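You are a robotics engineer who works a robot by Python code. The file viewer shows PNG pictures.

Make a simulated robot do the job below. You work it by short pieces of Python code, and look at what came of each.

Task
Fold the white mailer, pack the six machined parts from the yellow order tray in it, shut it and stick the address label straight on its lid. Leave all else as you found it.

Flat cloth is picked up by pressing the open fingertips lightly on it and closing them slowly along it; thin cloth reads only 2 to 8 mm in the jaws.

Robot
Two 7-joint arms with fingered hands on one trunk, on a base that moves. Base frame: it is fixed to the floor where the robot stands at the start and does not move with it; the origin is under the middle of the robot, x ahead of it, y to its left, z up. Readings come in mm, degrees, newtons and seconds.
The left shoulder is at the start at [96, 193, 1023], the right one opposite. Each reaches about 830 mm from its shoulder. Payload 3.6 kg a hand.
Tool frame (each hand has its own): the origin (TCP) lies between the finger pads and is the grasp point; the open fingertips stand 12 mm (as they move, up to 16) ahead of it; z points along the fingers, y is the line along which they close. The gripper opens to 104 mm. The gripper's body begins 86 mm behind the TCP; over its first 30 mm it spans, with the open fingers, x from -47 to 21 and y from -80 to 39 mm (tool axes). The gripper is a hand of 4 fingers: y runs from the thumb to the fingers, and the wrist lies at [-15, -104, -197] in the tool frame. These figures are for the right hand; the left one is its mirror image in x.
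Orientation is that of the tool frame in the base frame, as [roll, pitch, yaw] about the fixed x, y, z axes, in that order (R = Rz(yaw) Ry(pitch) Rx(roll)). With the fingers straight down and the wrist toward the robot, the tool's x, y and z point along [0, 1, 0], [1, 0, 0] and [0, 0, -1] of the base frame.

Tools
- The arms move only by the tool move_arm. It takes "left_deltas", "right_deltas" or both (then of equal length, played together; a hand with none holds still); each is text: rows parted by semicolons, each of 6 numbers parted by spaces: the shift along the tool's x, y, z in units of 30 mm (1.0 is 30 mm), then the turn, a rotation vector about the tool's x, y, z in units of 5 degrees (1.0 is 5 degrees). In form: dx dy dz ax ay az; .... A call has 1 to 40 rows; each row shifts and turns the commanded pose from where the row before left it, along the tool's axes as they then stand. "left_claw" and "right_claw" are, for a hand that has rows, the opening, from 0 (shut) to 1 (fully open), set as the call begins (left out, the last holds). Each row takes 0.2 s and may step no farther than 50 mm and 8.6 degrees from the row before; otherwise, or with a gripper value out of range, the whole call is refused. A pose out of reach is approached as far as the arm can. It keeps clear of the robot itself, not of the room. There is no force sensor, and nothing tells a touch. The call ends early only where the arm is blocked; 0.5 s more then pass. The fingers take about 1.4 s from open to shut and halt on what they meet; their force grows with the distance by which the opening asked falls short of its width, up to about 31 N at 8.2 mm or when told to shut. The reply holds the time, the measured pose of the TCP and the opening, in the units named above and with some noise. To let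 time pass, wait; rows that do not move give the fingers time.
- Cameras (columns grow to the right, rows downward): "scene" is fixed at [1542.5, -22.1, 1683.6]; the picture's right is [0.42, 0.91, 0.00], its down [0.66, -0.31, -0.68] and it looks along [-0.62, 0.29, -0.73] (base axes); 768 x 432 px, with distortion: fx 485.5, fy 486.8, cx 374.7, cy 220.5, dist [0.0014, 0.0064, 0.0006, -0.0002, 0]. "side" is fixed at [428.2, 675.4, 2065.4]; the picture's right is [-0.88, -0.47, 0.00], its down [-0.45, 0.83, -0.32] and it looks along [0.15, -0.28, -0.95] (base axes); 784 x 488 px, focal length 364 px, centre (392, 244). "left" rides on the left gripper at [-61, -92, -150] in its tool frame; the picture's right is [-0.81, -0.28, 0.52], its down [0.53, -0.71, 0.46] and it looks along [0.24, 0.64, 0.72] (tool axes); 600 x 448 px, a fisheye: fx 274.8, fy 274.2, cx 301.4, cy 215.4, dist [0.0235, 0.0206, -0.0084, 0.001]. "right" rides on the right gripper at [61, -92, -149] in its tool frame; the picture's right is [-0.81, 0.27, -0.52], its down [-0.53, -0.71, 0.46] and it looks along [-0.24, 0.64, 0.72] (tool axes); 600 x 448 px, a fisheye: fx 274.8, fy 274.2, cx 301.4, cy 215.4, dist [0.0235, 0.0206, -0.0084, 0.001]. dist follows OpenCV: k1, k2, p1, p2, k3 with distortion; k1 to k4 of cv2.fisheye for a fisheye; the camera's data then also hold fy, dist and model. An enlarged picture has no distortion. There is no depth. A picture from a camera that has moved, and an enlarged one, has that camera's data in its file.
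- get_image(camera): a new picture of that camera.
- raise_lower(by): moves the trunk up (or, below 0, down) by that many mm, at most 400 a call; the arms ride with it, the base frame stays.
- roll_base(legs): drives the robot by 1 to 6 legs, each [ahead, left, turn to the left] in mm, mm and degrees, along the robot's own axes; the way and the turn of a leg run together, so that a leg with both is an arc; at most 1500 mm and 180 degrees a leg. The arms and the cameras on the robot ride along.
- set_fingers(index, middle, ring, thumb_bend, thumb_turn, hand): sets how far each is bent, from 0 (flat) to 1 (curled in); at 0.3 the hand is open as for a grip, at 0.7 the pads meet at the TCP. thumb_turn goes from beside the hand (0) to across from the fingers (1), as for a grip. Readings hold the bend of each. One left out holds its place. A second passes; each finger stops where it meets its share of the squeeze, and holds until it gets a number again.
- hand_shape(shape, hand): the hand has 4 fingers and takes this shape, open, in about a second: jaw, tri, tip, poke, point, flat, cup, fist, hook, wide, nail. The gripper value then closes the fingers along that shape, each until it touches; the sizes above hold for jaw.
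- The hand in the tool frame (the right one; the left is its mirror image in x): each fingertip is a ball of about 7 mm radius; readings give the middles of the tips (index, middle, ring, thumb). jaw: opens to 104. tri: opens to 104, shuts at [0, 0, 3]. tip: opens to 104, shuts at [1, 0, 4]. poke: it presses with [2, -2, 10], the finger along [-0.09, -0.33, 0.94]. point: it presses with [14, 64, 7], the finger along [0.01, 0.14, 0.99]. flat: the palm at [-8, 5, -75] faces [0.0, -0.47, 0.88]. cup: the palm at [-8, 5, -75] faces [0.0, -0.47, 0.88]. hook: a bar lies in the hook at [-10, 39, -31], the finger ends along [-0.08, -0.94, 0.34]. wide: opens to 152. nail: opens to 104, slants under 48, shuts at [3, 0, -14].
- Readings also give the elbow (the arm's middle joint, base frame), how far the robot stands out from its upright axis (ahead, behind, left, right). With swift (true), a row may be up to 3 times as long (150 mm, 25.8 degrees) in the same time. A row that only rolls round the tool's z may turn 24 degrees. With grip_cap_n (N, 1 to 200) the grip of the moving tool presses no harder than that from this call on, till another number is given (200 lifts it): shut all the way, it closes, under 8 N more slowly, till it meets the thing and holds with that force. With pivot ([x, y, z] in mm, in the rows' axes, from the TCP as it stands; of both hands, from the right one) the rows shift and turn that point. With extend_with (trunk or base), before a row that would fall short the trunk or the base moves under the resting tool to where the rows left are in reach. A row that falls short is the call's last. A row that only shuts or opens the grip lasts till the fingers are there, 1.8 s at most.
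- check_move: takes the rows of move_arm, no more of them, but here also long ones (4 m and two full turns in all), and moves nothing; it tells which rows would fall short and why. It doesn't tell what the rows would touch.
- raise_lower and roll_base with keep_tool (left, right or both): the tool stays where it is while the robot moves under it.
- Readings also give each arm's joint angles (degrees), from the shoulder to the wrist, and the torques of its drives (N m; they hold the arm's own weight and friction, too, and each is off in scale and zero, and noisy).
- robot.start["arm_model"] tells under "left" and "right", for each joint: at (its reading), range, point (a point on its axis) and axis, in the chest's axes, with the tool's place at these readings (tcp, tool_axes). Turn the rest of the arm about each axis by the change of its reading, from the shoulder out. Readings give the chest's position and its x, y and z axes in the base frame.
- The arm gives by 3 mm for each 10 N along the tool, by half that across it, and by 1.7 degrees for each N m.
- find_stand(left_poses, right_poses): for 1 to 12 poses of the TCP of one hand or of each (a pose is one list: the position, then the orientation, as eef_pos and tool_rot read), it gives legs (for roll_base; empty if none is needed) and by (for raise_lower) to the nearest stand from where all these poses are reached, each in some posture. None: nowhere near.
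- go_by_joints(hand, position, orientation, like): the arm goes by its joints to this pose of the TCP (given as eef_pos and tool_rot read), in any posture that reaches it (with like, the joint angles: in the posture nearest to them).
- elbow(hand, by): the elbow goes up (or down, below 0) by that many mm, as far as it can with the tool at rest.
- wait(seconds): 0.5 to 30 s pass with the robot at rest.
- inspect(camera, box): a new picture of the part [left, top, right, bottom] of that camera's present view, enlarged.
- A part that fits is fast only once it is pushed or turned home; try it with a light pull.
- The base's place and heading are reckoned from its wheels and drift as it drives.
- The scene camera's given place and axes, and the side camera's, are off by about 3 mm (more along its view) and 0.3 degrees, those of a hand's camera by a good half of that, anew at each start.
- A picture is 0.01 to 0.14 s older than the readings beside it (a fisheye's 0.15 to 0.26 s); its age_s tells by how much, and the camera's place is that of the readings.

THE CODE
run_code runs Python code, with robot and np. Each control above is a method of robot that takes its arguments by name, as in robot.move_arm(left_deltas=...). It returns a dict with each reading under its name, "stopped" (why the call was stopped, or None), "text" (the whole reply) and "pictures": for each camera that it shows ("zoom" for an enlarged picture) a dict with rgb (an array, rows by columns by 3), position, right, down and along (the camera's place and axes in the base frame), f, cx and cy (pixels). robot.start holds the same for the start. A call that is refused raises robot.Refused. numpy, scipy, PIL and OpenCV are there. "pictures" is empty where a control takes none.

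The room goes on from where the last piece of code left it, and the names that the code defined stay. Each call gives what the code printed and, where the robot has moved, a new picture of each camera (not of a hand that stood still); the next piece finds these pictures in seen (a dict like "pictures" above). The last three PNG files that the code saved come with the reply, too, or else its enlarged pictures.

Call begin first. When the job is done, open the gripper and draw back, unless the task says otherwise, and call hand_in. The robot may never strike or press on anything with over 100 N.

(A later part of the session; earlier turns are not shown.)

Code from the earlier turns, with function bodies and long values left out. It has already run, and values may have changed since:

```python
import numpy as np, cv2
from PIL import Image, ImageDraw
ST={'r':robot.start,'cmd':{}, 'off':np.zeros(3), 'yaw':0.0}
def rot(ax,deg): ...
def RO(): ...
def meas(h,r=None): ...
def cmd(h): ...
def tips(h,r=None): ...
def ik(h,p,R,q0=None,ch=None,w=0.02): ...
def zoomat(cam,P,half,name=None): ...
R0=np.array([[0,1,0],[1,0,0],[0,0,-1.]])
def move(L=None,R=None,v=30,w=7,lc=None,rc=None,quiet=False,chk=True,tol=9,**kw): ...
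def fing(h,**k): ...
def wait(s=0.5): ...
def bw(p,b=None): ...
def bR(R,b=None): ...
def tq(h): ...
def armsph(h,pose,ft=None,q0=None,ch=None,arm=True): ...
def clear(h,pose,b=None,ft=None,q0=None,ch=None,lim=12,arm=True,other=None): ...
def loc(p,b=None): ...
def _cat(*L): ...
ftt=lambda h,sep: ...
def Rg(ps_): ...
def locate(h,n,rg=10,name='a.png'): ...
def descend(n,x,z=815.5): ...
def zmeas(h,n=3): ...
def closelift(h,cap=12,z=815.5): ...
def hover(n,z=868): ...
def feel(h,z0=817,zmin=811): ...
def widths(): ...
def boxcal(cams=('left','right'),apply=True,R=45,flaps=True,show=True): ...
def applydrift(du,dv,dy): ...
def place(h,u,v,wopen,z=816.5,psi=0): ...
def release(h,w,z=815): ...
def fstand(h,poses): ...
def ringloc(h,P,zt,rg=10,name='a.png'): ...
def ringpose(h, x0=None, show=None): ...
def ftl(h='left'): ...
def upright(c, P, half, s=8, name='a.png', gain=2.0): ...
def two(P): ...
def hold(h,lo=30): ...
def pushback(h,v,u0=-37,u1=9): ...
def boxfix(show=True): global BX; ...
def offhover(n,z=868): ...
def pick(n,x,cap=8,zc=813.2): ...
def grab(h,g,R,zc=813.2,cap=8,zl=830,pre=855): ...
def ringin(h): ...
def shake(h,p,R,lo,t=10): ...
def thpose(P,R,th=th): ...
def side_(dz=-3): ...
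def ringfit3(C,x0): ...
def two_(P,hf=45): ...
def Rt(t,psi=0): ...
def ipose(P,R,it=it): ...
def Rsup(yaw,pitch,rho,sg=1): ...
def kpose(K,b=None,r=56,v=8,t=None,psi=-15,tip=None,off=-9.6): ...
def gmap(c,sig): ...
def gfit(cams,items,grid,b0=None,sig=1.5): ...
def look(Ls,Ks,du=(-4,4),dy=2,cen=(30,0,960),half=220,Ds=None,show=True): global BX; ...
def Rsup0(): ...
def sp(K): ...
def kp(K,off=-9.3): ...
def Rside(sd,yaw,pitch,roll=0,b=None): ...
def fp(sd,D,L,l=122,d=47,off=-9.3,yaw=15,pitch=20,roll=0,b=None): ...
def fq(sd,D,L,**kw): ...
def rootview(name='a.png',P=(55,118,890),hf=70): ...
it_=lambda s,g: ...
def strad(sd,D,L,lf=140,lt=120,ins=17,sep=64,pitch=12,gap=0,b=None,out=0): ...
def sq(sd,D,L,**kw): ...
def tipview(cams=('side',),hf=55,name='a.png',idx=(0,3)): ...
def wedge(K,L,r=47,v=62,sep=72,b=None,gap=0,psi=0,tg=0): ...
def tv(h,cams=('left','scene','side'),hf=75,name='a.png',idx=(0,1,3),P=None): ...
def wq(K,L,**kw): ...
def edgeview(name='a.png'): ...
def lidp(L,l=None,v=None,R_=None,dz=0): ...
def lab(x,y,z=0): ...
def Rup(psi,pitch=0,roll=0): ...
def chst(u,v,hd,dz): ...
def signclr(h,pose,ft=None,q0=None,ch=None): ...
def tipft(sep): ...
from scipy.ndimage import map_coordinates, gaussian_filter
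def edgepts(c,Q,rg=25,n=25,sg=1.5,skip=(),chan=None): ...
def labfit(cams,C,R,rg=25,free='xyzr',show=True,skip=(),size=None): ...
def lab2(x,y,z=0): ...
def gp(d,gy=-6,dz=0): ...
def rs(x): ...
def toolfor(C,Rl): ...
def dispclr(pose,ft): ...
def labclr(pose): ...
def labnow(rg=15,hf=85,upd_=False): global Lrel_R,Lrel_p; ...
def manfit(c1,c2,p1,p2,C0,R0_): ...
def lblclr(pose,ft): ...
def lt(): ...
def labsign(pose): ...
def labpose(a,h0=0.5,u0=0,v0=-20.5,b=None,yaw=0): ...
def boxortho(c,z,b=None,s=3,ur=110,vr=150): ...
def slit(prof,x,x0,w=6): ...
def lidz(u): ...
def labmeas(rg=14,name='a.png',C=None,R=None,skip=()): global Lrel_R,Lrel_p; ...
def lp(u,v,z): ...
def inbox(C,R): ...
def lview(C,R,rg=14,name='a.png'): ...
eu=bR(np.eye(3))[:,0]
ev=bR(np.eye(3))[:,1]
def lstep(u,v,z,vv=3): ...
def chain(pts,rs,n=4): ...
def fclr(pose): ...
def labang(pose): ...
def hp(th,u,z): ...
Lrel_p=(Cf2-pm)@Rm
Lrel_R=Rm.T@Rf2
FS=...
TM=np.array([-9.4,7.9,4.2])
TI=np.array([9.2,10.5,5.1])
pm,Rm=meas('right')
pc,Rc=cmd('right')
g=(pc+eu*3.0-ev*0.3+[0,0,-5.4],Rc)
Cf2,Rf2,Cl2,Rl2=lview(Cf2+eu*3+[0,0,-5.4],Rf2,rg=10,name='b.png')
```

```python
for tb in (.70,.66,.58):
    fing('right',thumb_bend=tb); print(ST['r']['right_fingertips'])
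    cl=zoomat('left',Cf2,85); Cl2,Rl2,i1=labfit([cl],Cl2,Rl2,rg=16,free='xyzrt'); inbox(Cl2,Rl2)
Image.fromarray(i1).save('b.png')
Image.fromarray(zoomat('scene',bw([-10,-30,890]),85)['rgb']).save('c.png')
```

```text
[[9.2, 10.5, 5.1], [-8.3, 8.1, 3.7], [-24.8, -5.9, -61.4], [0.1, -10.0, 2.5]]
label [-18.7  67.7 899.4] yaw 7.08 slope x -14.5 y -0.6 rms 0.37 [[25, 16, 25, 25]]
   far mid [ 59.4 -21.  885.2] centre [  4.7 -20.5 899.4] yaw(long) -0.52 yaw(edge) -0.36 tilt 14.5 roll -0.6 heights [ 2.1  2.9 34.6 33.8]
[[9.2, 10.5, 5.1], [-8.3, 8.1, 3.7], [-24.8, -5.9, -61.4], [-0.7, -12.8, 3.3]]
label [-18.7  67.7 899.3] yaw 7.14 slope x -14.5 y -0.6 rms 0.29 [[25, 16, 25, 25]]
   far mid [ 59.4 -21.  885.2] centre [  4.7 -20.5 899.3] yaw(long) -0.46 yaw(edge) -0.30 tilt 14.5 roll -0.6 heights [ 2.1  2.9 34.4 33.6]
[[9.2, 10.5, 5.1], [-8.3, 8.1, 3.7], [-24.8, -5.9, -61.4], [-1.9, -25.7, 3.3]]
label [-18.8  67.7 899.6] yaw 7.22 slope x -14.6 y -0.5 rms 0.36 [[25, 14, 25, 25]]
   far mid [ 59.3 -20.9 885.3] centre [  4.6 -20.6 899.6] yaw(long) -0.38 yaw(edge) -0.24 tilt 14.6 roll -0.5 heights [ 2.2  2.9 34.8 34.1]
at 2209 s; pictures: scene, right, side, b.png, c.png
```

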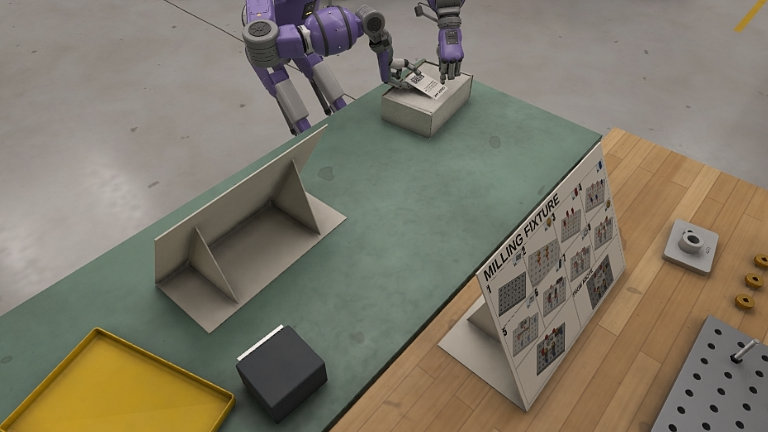

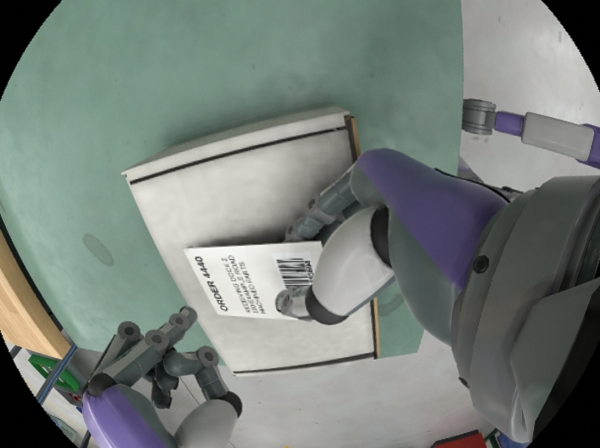

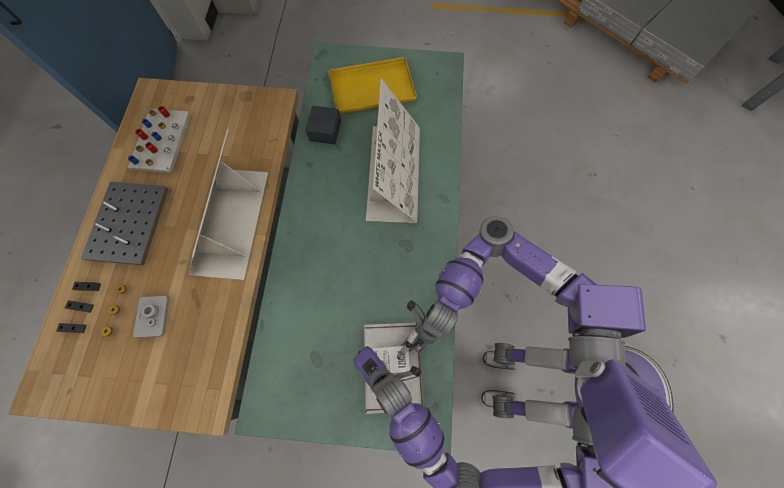

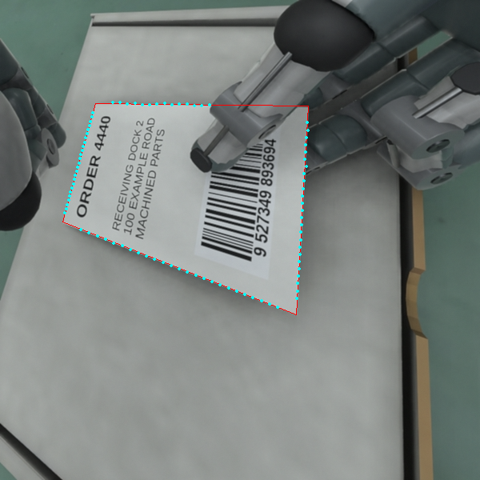

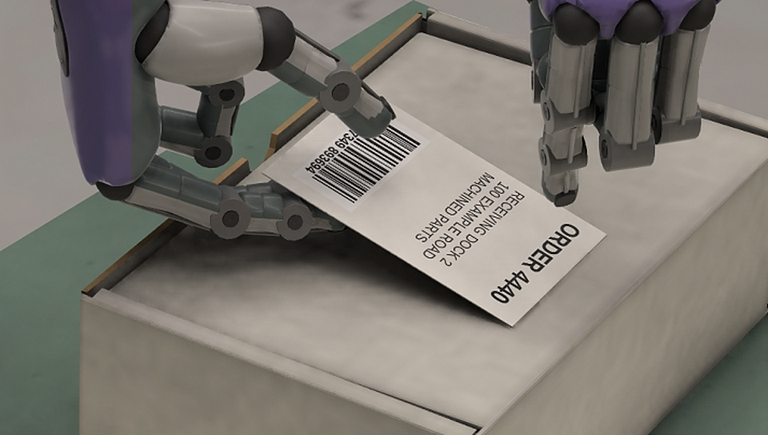

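```python
pm,Rm=meas('right'); pc,Rc=cmd('right'); M0=loc(pm+Rm@TM); I0=loc(pm+Rm@TI); print(M0.round(1),I0.round(1),fclr((pm,Rm)),labang((pm,Rm)))
for th in (6,10,14,18):
    for z in (899,897,895.5):
        ps=hp(th,-42,z); q,e=ik('right',*ps,q0=np.array(ST['r']['right_joint angles'])); print(th,z,fclr(ps),fclr(hp(th,-60,z))[2:],fclr(hp(th,-77,z))[2:],labang(ps),q.round(0),round(e,1))
```

```text
[-37.2 -29.4 900.7] [-25.3 -43.6 897.7] (np.float64(5.1), 'm9', np.float64(8.0), 'm11') [np.float64(14.4), np.float64(18.2), np.float64(14.4), np.float64(30.5)]
6 899 (np.float64(6.6), 'i0', np.float64(7.3), 'm9') (np.float64(4.1), 'm8') (np.float64(4.9), 'm4') [np.float64(12.7), np.float64(13.8), np.float64(11.6), np.float64(25.8)] [ 106.   41.  -77.  107. -100.   74.   14.] 0.0
6 897 (np.float64(4.6), 'i0', np.float64(5.7), 'm9') (np.float64(2.1), 'm8') (np.float64(3.0), 'm4') [np.float64(11.6), np.float64(14.1), np.float64(10.3), np.float64(26.1)] [ 106.   41.  -77.  107. -100.   74.   14.] 0.0
6 895.5 (np.float64(3.1), 'i0', np.float64(4.6), 'm9') (np.float64(0.6), 'm8') (np.float64(1.5), 'm4') [np.float64(10.7), np.float64(14.3), np.float64(9.4), np.float64(26.2)] [ 106.   41.  -78.  107. -100.   74.   14.] 0.0
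10 899 (np.float64(5.8), 'i0', np.float64(9.1), 'm9') (np.float64(6.0), 'm7') (np.float64(5.9), 'm4') [np.float64(12.7), np.float64(13.8), np.float64(11.1), np.float64(25.6)] [107.  39. -77. 103. -96.  77.  13.] 0.0
10 897 (np.float64(3.8), 'i0', np.float64(7.4), 'm9') (np.float64(4.1), 'm7') (np.float64(3.9), 'm4') [np.float64(11.6), np.float64(14.1), np.float64(9.8), np.float64(25.8)] [107.  39. -77. 103. -96.  77.  13.] 0.0
10 895.5 (np.float64(2.3), 'i0', np.float64(6.2), 'm9') (np.float64(2.6), 'm7') (np.float64(2.4), 'm4') [np.float64(10.7), np.float64(14.3), np.float64(8.8), np.float64(26.0)] [107.  39. -77. 103. -96.  77.  13.] 0.0
14 899 (np.float64(5.0), 'i0', np.float64(11.1), 'm9') (np.float64(7.6), 'm7') (np.float64(6.4), 'i4') [np.float64(12.7), np.float64(13.8), np.float64(10.5), np.float64(25.3)] [108.  37. -76. 100. -92.  80.  12.] 0.0
14 897 (np.float64(3.0), 'i0', np.float64(9.3), 'm9') (np.float64(5.7), 'm7') (np.float64(4.6), 'i6') [np.float64(11.6), np.float64(14.1), np.float64(9.2), np.float64(25.5)] [108.  37. -77. 100. -92.  80.  12.] 0.0
14 895.5 (np.float64(1.5), 'i0', np.float64(8.1), 'm9') (np.float64(4.2), 'm7') (np.float64(3.2), 'i6') [np.float64(10.7), np.float64(14.3), np.float64(8.3), np.float64(25.7)] [107.  37. -77. 100. -93.  80.  11.] 0.0
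18 899 (np.float64(4.3), 'i0', np.float64(13.2), 'm9') (np.float64(9.2), 'm7') (np.float64(6.4), 'i4') [np.float64(12.7), np.float64(13.8), np.float64(10.0), np.float64(25.0)] [108.  35. -76.  96. -89.  84.  10.] 0.0
18 897 (np.float64(2.3), 'i0', np.float64(11.4), 'm9') (np.float64(7.3), 'm7') (np.float64(4.6), 'i4') [np.float64(11.6), np.float64(14.1), np.float64(8.7), np.float64(25.2)] [108.  35. -76.  96. -89.  83.  10.] 0.0
18 895.5 (np.float64(0.8), 'i0', np.float64(10.1), 'm9') (np.float64(5.8), 'm7') (np.float64(3.3), 'i4') [np.float64(10.7), np.float64(14.3), np.float64(7.8), np.float64(25.3)] [108.  35. -76.  96. -89.  83.  10.] 0.0
at 2209 s; pictures: none, as the robot has not moved
```

```python
dcm=pc-pm   # commanded minus measured
def hc(th,u,z,dv=0):
    p,R=hp(th,u,z); return p+dcm+ev*dv,rot(ev,th)@Rc
move(R=[hc(4,-38.8,899.6,.3),hc(8,-40.4,898.2,.6),hc(12,-42,896.6,.8)],v=1.5,w=1.5); wait(.7)
print(loc(meas('right')[0]+meas('right')[1]@TM).round(1),fclr(meas('right')),tq('right'))
Rg_=rot(ev,-3.3)@Rl2; Cg=Cl2+Rl2[:,0]*56.5-Rg_[:,0]*56.5
cl=zoomat('left',Cg,85); Cl2,Rl2,i1=labfit([cl],Cg,Rg_,rg=16,free='xyzrt'); inbox(Cl2,Rl2)
Image.fromarray(i1).save('b.png')
Image.fromarray(zoomat('scene',bw([-10,-30,890]),85)['rgb']).save('c.png')
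```

```text
right t=2211 p [-57.9  47.4 904.3] err [-4.1  1.2  0.8] 0.3deg w 22.1 q [108, 38, -77, 102, -94, 79, 13] elb [-277. -267. 1076.]
[-44.6 -28.5 896.8] (np.float64(3.5), 'i0', np.float64(7.1), 'm9') [16.5  2.3  9.3  0.4  0.  -0.3  0.1]
label [-19.9  68.1 896.3] yaw 6.77 slope x -11.7 y -0.3 rms 0.22 [[25, 15, 25, 25]]
   far mid [ 58.9 -20.8 884.9] centre [  3.6 -20.  896.3] yaw(long) -0.83 yaw(edge) -0.77 tilt 11.7 roll -0.3 heights [ 2.   2.4 28.7 28.3]
at 2212 s; pictures: scene, right, side, b.png, c.png
```

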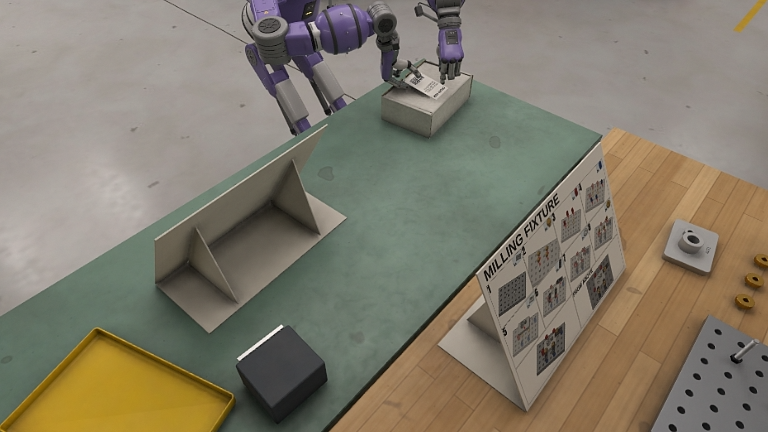

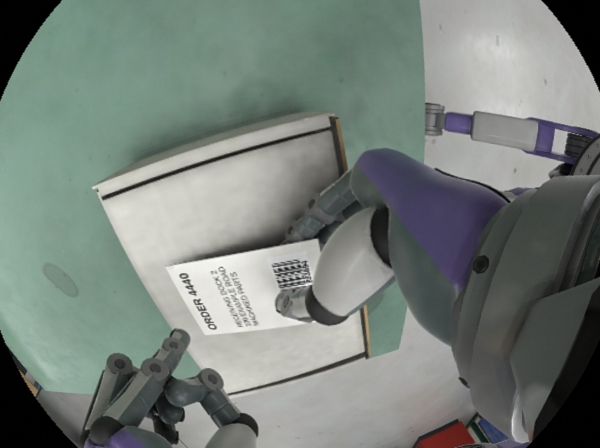

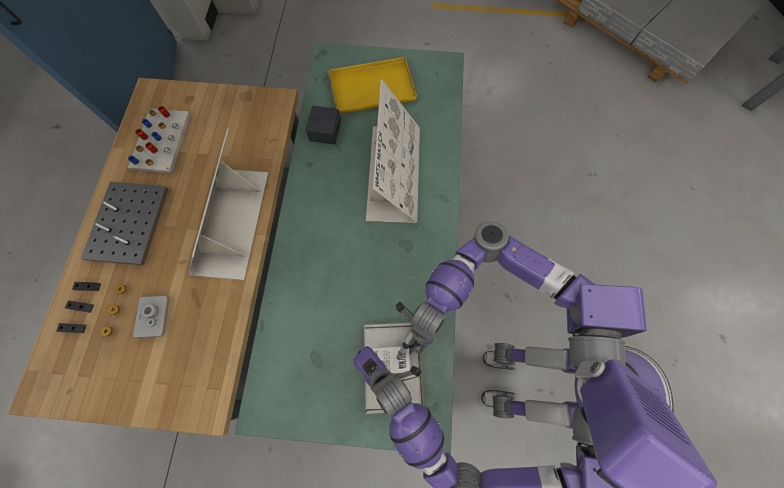

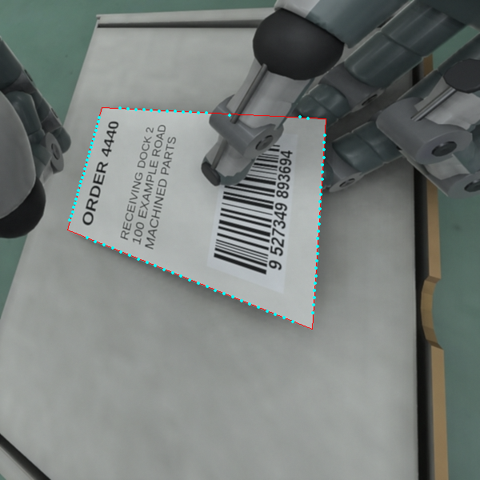

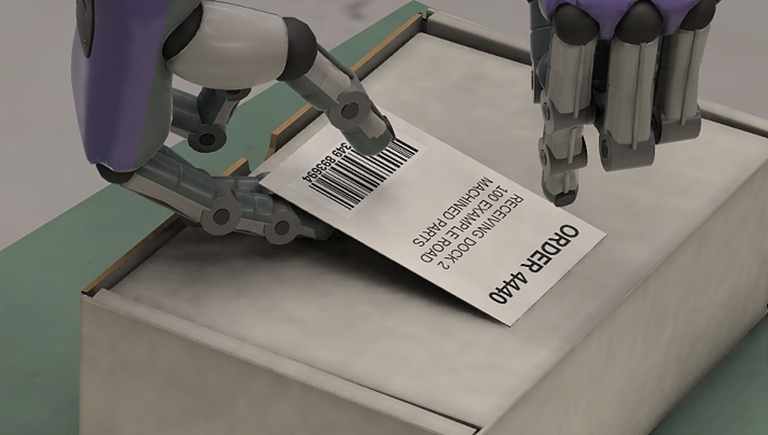

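```python
lstep(53.5,-22,905,6); lstep(53.5,-22,897,3); t0=tq('left')[0]
for z in (895,894,893.2,892.4,891.6,890.8):
    lstep(53.5,-22,z,1.5)
    if t0-tq('left')[0]>0.9: break
zpin=z
cl=zoomat('left',Cl2,85); Cl3,Rl3,i1=labfit([cl],Cl2,Rl2,rg=14,free='xyzrt'); inbox(Cl3,Rl3)
Image.fromarray(np.hstack([zoomat('right',bw([50,-20,890]),35)['rgb'],zoomat('left',bw([50,-20,890]),35)['rgb']])).save('b.png')
Image.fromarray(zoomat('scene',bw([-10,-30,890]),85)['rgb']).save('c.png')
```

```text
cmd z 905 tip [ 53.8 -21.1 905.6] tq [18.3  0.1  6.2  2.4 -0.2  0.6  0.1] [-2.3, 0.3, 3.0]
cmd z 897 tip [ 53.  -20.2 896.6] tq [18.1  0.5  6.3  2.1 -0.2  0.5  0.1] [-2.3, 0.3, 3.0]
cmd z 895 tip [ 54.1 -20.6 894.6] tq [18.4  0.4  6.2  2.4 -0.1  0.5  0. ] [-2.3, 0.3, 3.0]
cmd z 894 tip [ 53.9 -20.4 894.6] tq [18.4  0.4  6.3  2.6 -0.2  0.6  0.1] [-2.3, 0.3, 3.0]
cmd z 893.2 tip [ 52.6 -20.7 893.2] tq [18.4  0.5  6.2  2.4 -0.2  0.5  0. ] [-2.3, 0.3, 3.0]
cmd z 892.4 tip [ 53.3 -19.8 892.2] tq [17.6  0.   5.8  2.2 -0.2  0.4  0. ] [-2.3, 0.3, 3.0]
cmd z 891.6 tip [ 53.8 -20.  892.4] tq [16.9  0.3  5.1  2.   0.   0.2  0. ] [-2.3, 0.8, 3.1]
label [-22.   67.1 897.9] yaw 7.20 slope x -11.1 y 4.1 rms 0.83 [[12, 16, 24, 25]]
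   far mid [ 56.8 -21.1 887. ] centre [  1.4 -20.7 897.9] yaw(long) -0.40 yaw(edge) -1.20 tilt 11.1 roll 4.1 heights [ 7.1  1.7 26.8 32.1]
at 2219 s; pictures: scene, left, side, b.png, c.png
```

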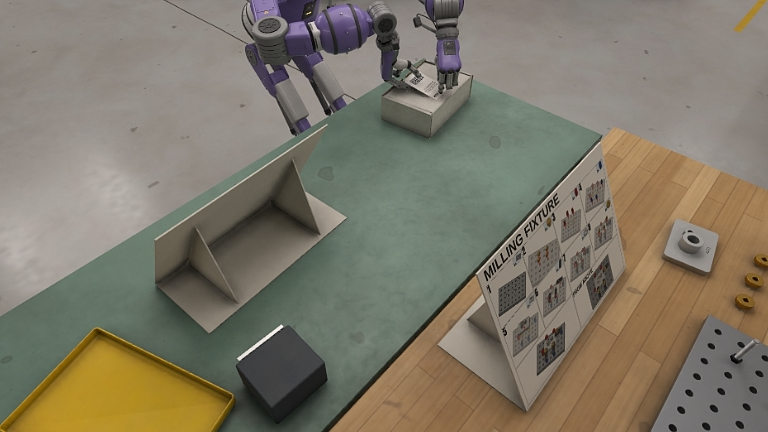

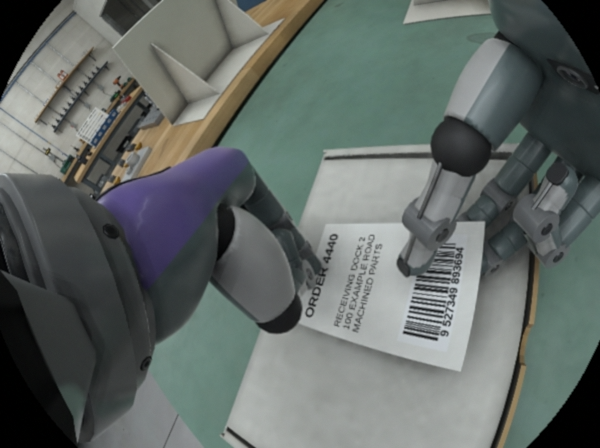

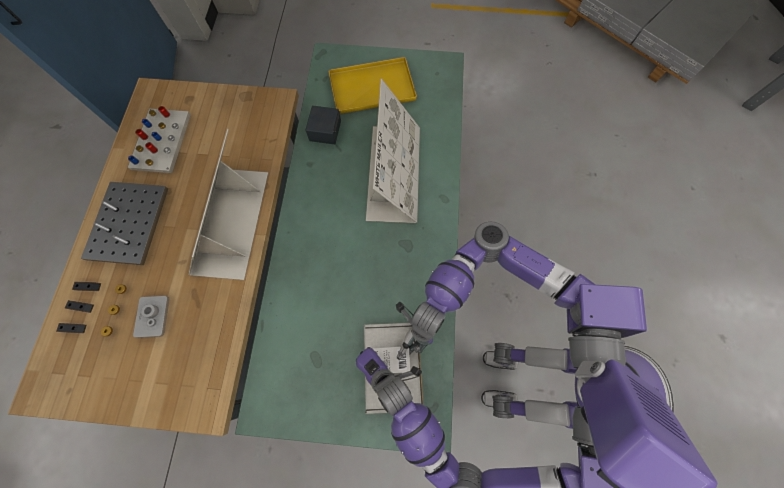

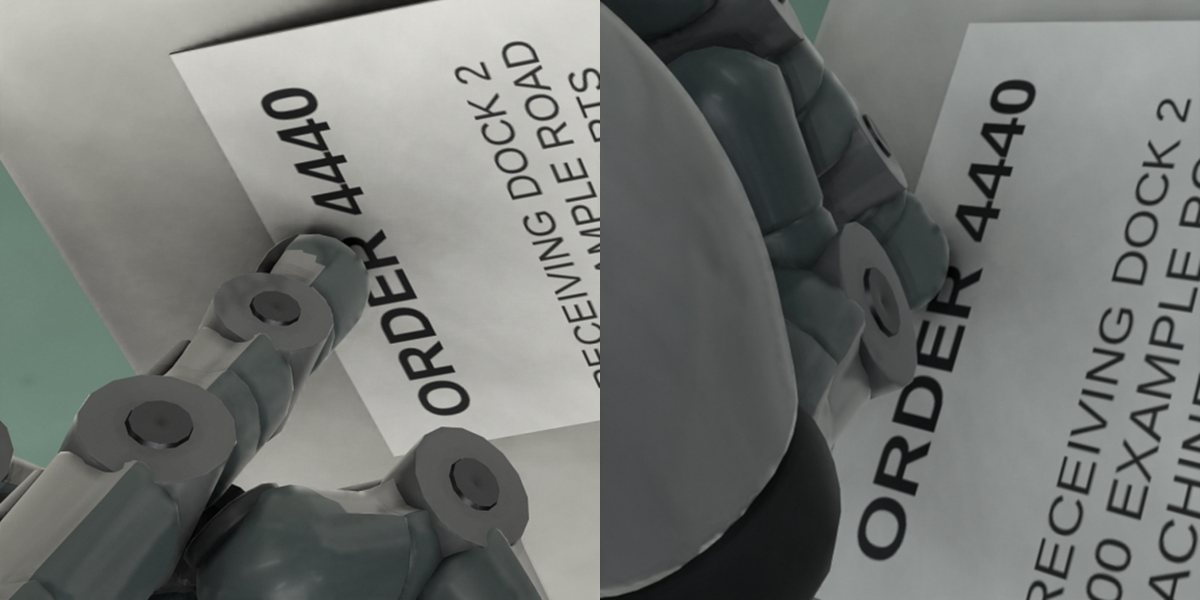

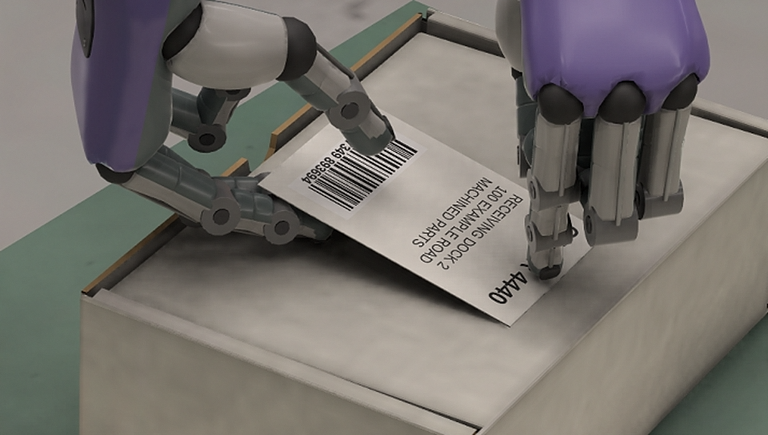

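```python
move(R=[hc(12,u,896.6,.6) for u in (-47,-52,-57,-61)],L=[lp(53.5,-22,z) for z in (891.6,891.5,891.3,891.2)],v=1.6); wait(.6)
print(loc(meas('right')[0]+meas('right')[1]@TM).round(1),fclr(meas('right')),tq('right'),tq('left'))
Image.fromarray(zoomat('scene',bw([-10,-30,890]),85)['rgb']).save('c.png')
Rg_=rot(ev,-3.5)@Rl2; Cg=Cl2+Rl2[:,0]*56.5-Rg_[:,0]*56.5
cl=zoomat('left',Cg,85); Cl3,Rl3,i1=labfit([cl],Cg,Rg_,rg=16,free='xyzrt'); inbox(Cl3,Rl3); Image.fromarray(i1).save('b.png')
```

```text
left t=2223 p [ 30.9  77.  894.8] err [0.8 2.2 0.7] 0.1deg w 0.0 q [97, 19, -59, 80, 56, -70, 10] elb [-226.  363. 1020.]
right t=2223 p [-73.1  44.1 904.4] err [-0.4  0.6  0.9] 0.4deg w 22.1 q [107, 41, -77, 107, -95, 78, 15] elb [-287. -279. 1076.]
[-60.3 -29.2 897.1] (np.float64(4.2), 'i0', np.float64(5.1), 'm7') [16.1  1.5  9.3  0.3  0.  -0.3  0.1] [16.6  0.5  4.6  1.6 -0.2  0.3  0. ]
label [-22.9  66.8 894.3] yaw 7.23 slope x -7.7 y 5.3 rms 0.71 [[14, 18, 23, 25]]
   far mid [ 56.4 -21.2 886.7] centre [  0.5 -20.9 894.3] yaw(long) -0.37 yaw(edge) -1.09 tilt 7.7 roll 5.3 heights [ 7.5  0.7 19.3 26.1]
at 2224 s; pictures: scene, right, side, c.png, b.png
```

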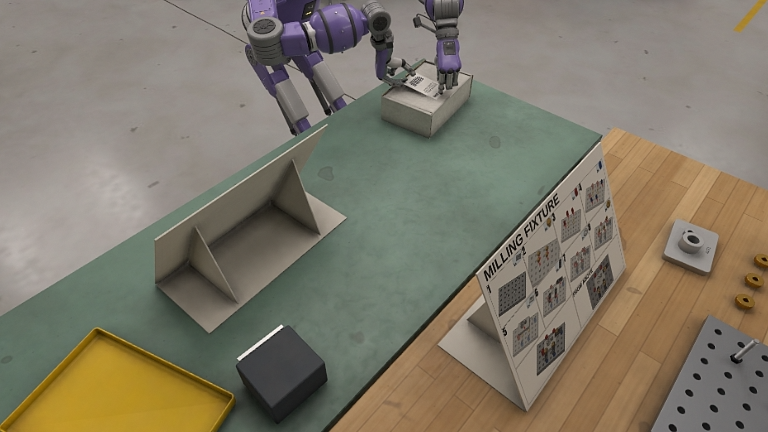

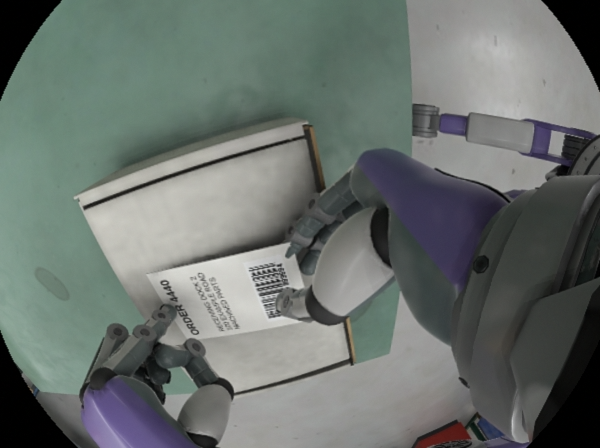

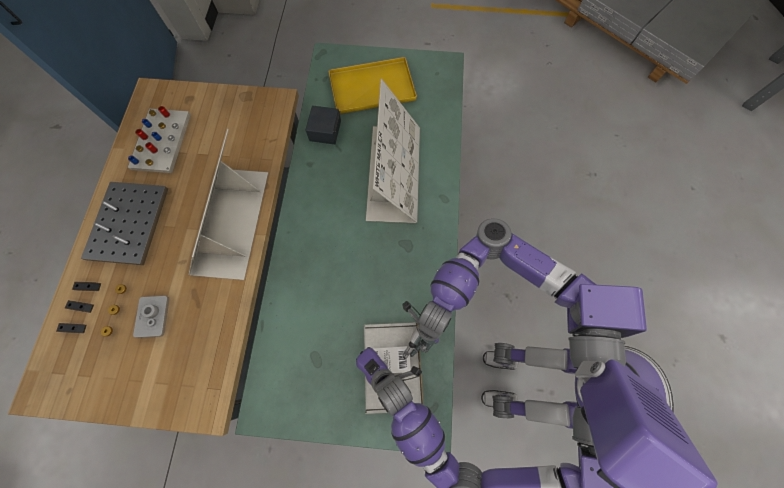

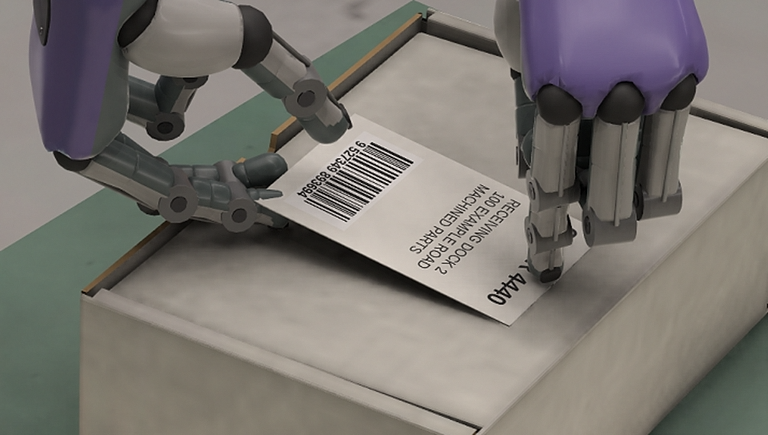

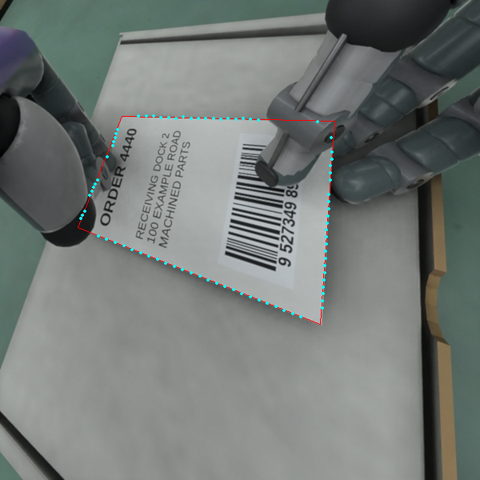

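```python
move(R=[hc(12,u,z,.6) for u,z in ((-66,896.0),(-70,896.0),(-74,896.3),(-78,897),(-83,899))],L=[lp(53.5,-22,z) for z in (891.2,891.1,891.0,890.8,890.7)],v=1.4); wait(.6)
print(loc(meas('right')[0]+meas('right')[1]@TM).round(1),fclr(meas('right')),tq('right'),tq('left'))
Image.fromarray(zoomat('scene',bw([-10,-30,890]),85)['rgb']).save('c.png')
Image.fromarray(np.hstack([zoomat('right',bw([0,-20,885]),75)['rgb'],zoomat('left',bw([0,-20,885]),75)['rgb']])).save('b.png')
cs2=zoomat('side',bw([0,0,880]),165); Image.fromarray(boxortho(cs2,881)[0]).save('a.png')
```

```text
left t=2227 p [ 30.7  77.6 895.4] err [0.6 2.9 1.8] 0.2deg w 0.0 q [97, 19, -59, 80, 56, -70, 10] elb [-224.  365. 1025.]
right t=2227 p [-98.7  40.6 905.8] err [-4.2  0.  -0.1] 0.3deg w 22.1 q [106, 43, -77, 113, -95, 79, 19] elb [-296. -289. 1075.]
[-85.9 -29.6 898.4] (np.float64(6.2), 'i0', np.float64(4.0), 'i3') [15.3  1.5  9.   0.3  0.  -0.3  0.1] [18.3  0.   6.6  2.3 -0.2  0.6  0.1]
at 2228 s; pictures: scene, right, side, c.png, b.png, a.png
```

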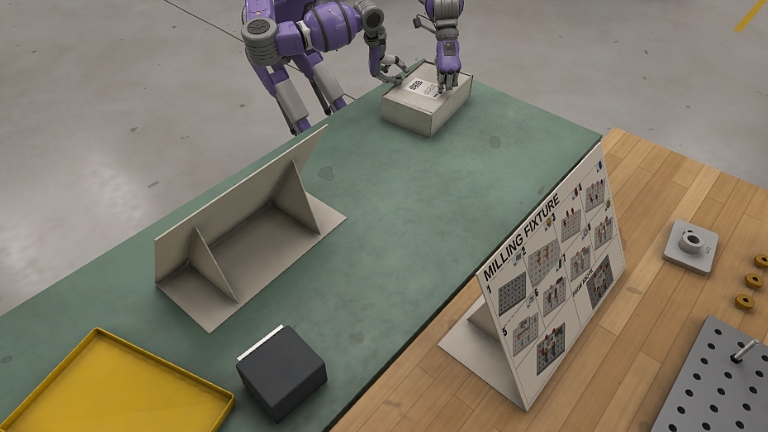

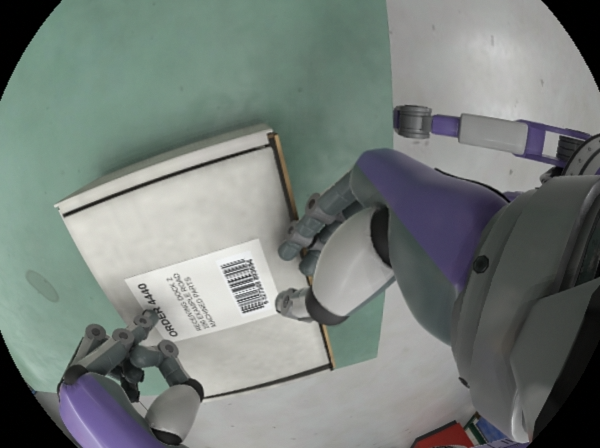

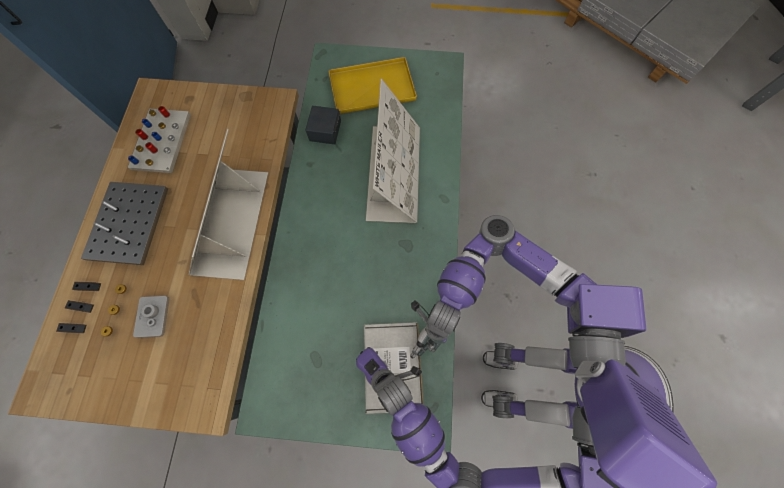

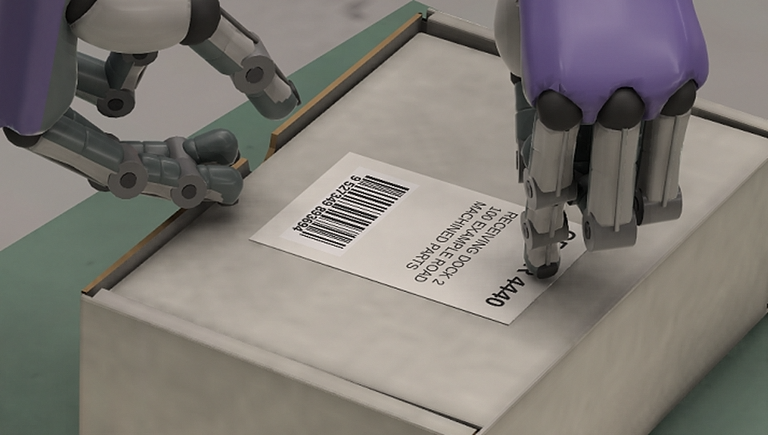

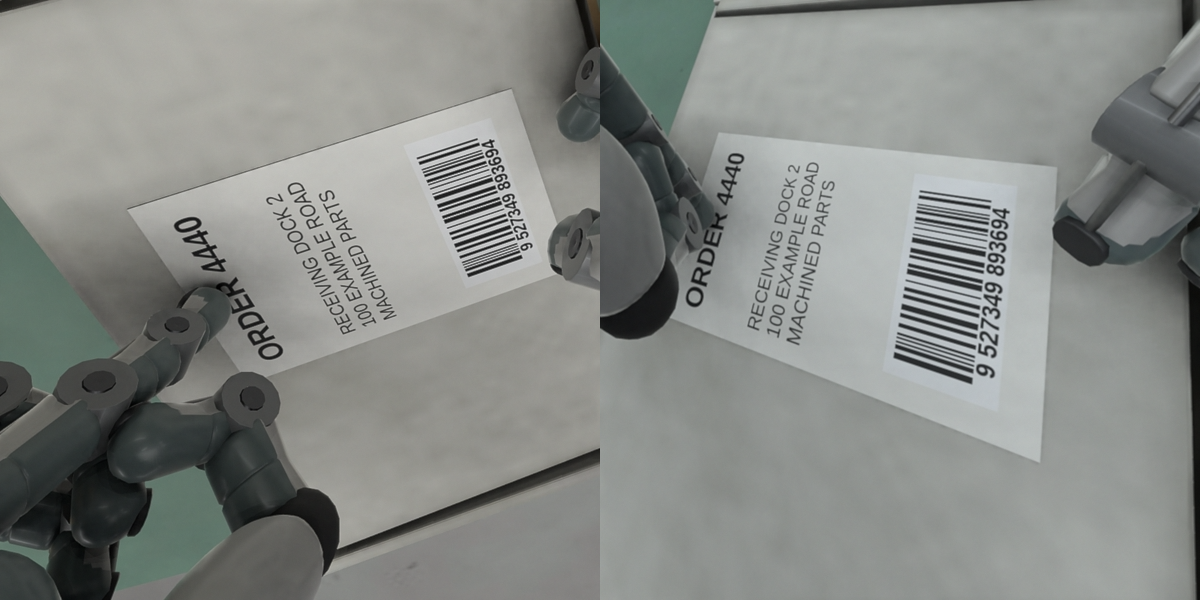

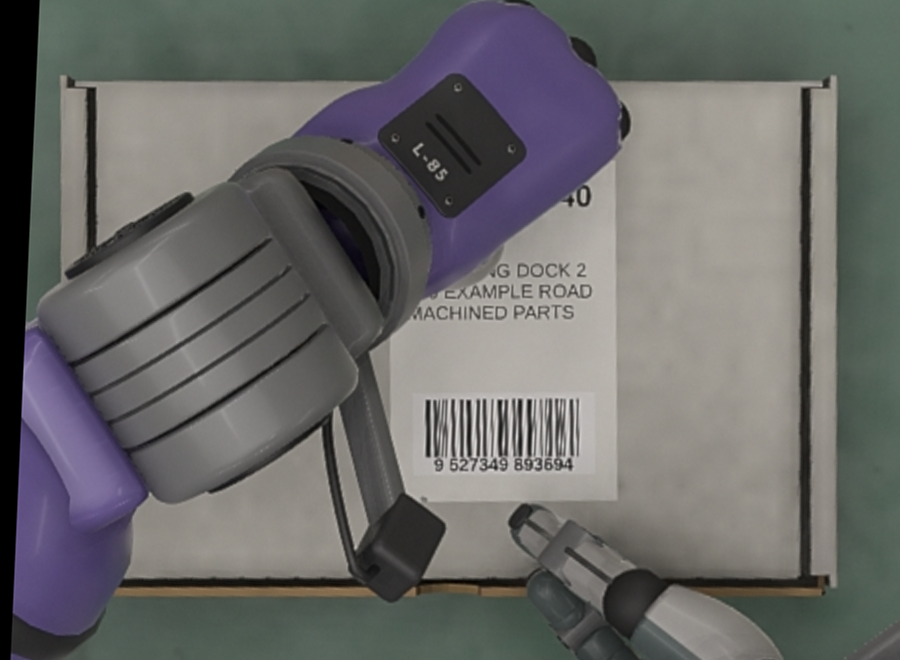

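```python
pc,Rc=cmd('right')
move(R=[(pc-eu*8+[0,0,12],Rc),(pc-eu*20-ev*30+[0,0,50],Rc),(pc-eu*25-ev*130+[0,0,60],Rc)],v=12)
move(L=[lp(53.5,-22,896),lp(53.5,-22,915)],v=3,quiet=True)
move(L=[lp(50,150,950)],v=18); wait(.5)
def labflat(name='a.png'):
    cs2=zoomat('side',bw([0,0,880]),165); im,U_,V_=boxortho(cs2,lambda u:lidz(u)+.5); Image.fromarray(im).save(name)
    g=gaussian_filter(im.astype(float).min(2),1.2); out={}
    def edge(prof,x,x0,sg,w=5):
        gr=np.gradient(prof,x)*sg; m=np.abs(x-x0)<w; p=gr[m]; wt=np.maximum(0,p-.5*p.max()); return (wt*x[m]).sum()/wt.sum()
    us=np.arange(-48,49,8); vs=np.arange(-48,13,6)
    kl=np.polyfit(us,[edge(g[np.abs(U_-u)<3].mean(0),V_,19.5,-1,3.5) for u in us],1); kr=np.polyfit(us,[edge(g[np.abs(U_-u)<3].mean(0),V_,-55.5,1,3.5) for u in us],1)
    kf=np.polyfit(vs,[edge(g[:,np.abs(V_-v)<2.5].mean(1),U_,56.5,-1,3.5) for v in vs],1); kn=np.polyfit(vs,[edge(g[:,np.abs(V_-v)<2.5].mean(1),U_,-56.5,1,3.5) for v in vs],1)
    print('label centre u %.1f v %.1f  yaw L %.2f R %.2f far %.2f near %.2f'%((np.polyval(kf,-18)+np.polyval(kn,-18))/2,(kl[1]+kr[1])/2,np.degrees(kl[0]),np.degrees(kr[0]),-np.degrees(kf[0]),-np.degrees(kn[0])))
    g=im.astype(float).min(2); us=np.arange(-70,71,10)
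    k1=np.polyfit(us,[slit(g[np.abs(U_-u)<3].mean(0),V_,119) for u in us],1); k2=np.polyfit(us,[slit(g[np.abs(U_-u)<3].mean(0),V_,-119) for u in us],1)
    vs=np.r_[np.arange(-100,-19,10),np.arange(20,101,10)]; k3=np.polyfit(vs,[slit(g[:,np.abs(V_-v)<3].mean(1),U_,-84.2,4) for v in vs],1)
    print('box: v %.1f front slit %.1f yaw sides %.2f front %.2f'%((k1[1]+k2[1])/2,k3[1],np.degrees(k1[0]+k2[0])/2,-np.degrees(k3[0])))
labflat()
Image.fromarray(zoomat('scene',bw([0,-10,880]),110)['rgb']).save('c.png')
```

```text
right t=2232 p [-105.9  -91.1  965.4] err [-3.9  0.5 -0.5] 0.3deg w 22.1 q [109, 63, -69, 113, -82, 86, 1] elb [-372. -359. 1108.]
left t=2236 p [  5.5 246.7 952.3] err [ 1.6  1.9 -0.6] 0.2deg w 0.0 q [95, 44, -48, 94, 72, -76, 0] elb [-280.  492. 1043.]
label centre u -0.4 v -17.5  yaw L 0.42 R 0.41 far 0.41 near 0.44
box: v 0.6 front slit -84.4 yaw sides -0.04 front -0.03
at 2237 s; pictures: scene, right, left, side, a.png, c.png
```

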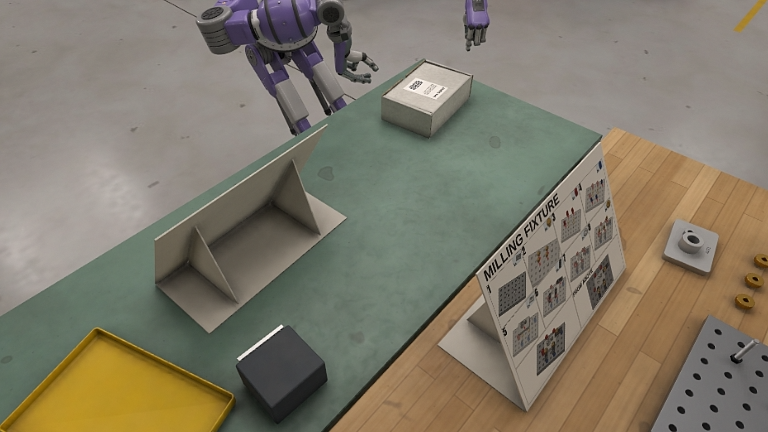

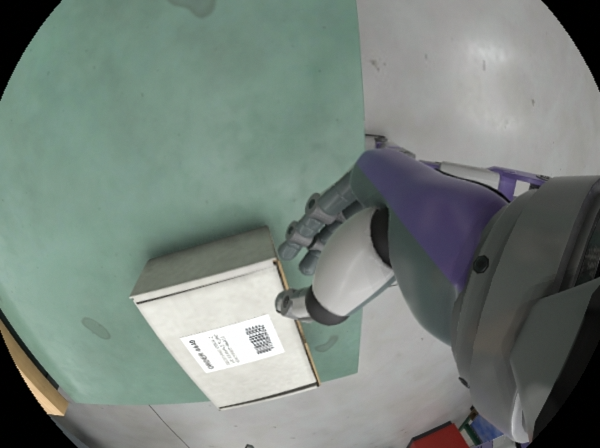

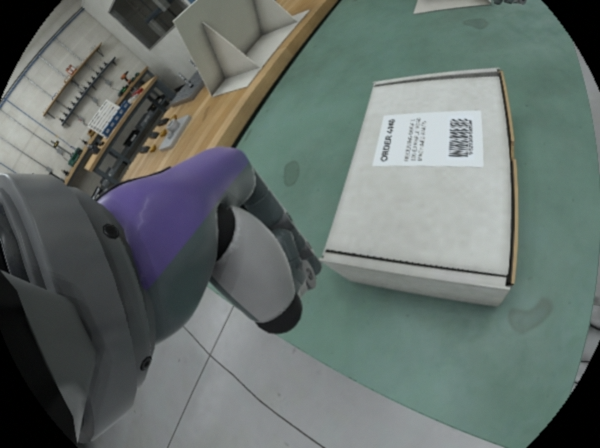

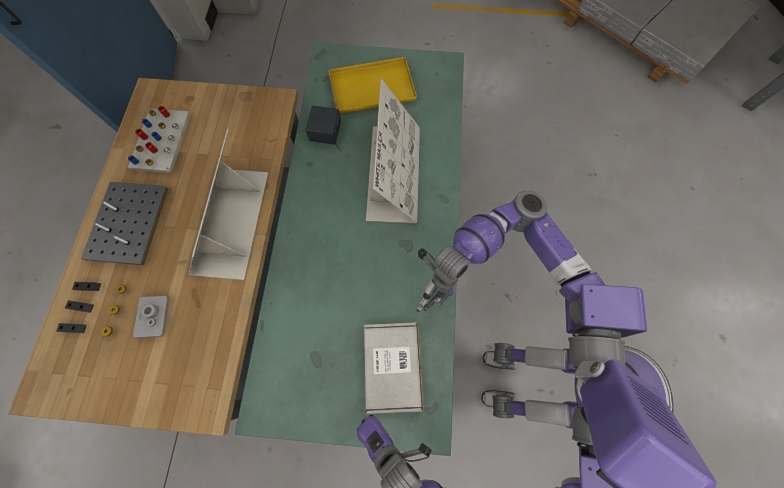

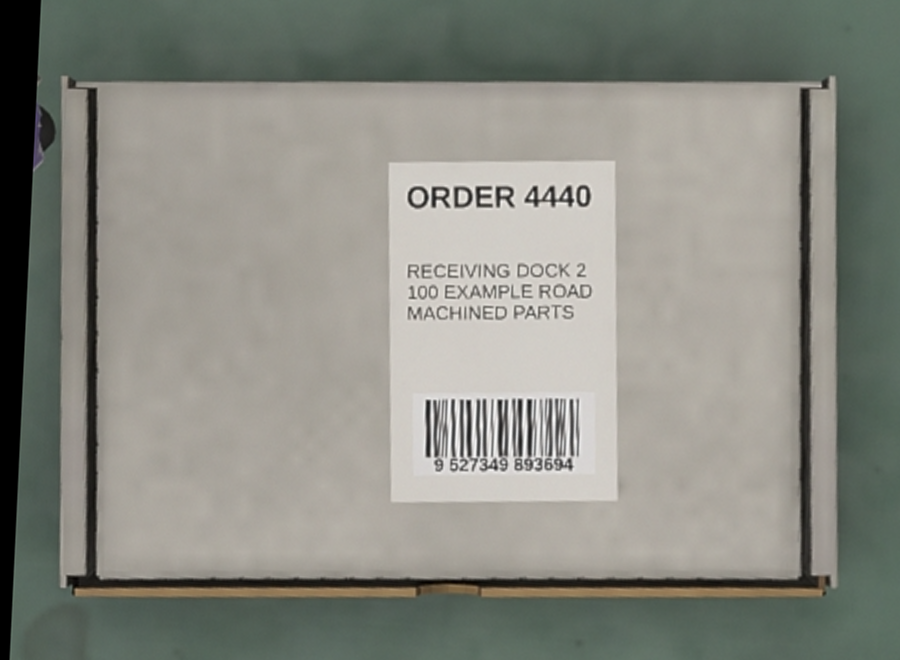

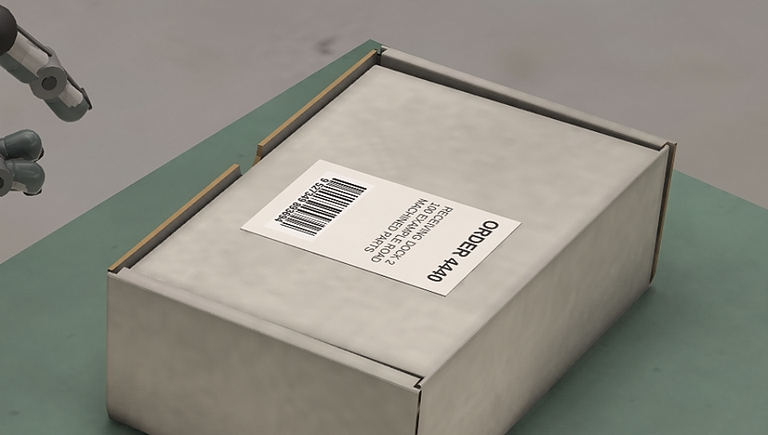

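```python
ftL=np.array(ST['r']['left_fingertips']); RL=bR(rot('z',-50)@R0); RL=rot(RL[:,0],-17)@RL
print('finger axis',(RL@[0.09,-0.33,0.94]).round(2))
if (RL@[0.09,-0.33,0.94])[2]>-0.95: RL=rot(RL[:,0],34)@RL; print('finger axis',(RL@[0.09,-0.33,0.94]).round(2))
for u,v in ((0,-18),(45,8),(45,-44),(-45,-44),(-45,8)):
    ps=lp(u,v,lidz(u)+8); q,e=ik('left',*ps,q0=np.array(ST['r']['left_joint angles'])); print(u,v,q.round(0),round(e,1),clear('left',ps,ft=ftL,lim=14,arm=False,other=armsph('right',meas('right')))[0])
```

```text
finger axis [ 0.   0.1 -1. ]
0 -18 [ 79.  28. -51. 106.  40. -61.  20.] 0.0 {'indextip-L': 3}
45 8 [ 82.  30. -50.  98.  48. -56.  12.] 0.0 {'indextip-L': 2}
45 -44 [ 85.  22. -53.  93.  43. -57.  15.] 0.0 {'indextip-L': 2}
-45 -44 [ 77.  25. -53. 113.  32. -67.  27.] 0.0 {'indextip-L': 4}
-45 8 [ 73.  34. -49. 119.  37. -64.  24.] 0.0 {'indextip-L': 4}
at 2237 s; pictures: none, as the robot has not moved
```

```python
def press(u,v,F=4.2,hold_=1.5,zmax=7):
    z0=lidz(u)+0.5+7+2.0
    move(L=[lp(u,v,z0+14)],v=14,quiet=True); move(L=[lp(u,v,z0+3)],v=4,quiet=True); wait(.5); t0=tq('left')[0]; log=[]
    for d in np.arange(0.5,zmax+.1,1.3):
        move(L=[lp(u,v,z0-d)],v=2,quiet=True); dt=t0-tq('left')[0]; log.append((round(float(d),1),round(float(dt),1)))
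        if dt>F: break
    wait(hold_); print((u,v),log,'held %.1f'%(t0-tq('left')[0]),loc(tips('left')[0]).round(1),ST['r']['left_fingertips'][0])
    im=zoomat('scene',bw([0,-10,880]),110)['rgb']
    move(L=[lp(u,v,z0+2),lp(u,v,z0+14)],v=4,quiet=True); return im
move(L=[lp(20,60,935)],v=18,quiet=True)
im=press(0,-19.5); Image.fromarray(im).save('c.png')
move(L=[lp(30,150,950)],v=18,quiet=True); wait(.5); labflat()
```

```text
(0, -19.5) [(0.5, 0.3), (1.8, 0.2), (3.1, 1.2), (4.4, 1.6), (5.7, 2.6), (7.0, 4.6)] held 4.5 [  0.9 -17.7 887.9] [-2.2, 0.2, 3.5]
label centre u -0.4 v -17.5  yaw L 0.40 R 0.41 far 0.40 near 0.44
box: v 0.6 front slit -84.4 yaw sides -0.02 front -0.03
at 2252 s; pictures: scene, left, side, c.png, a.png
```

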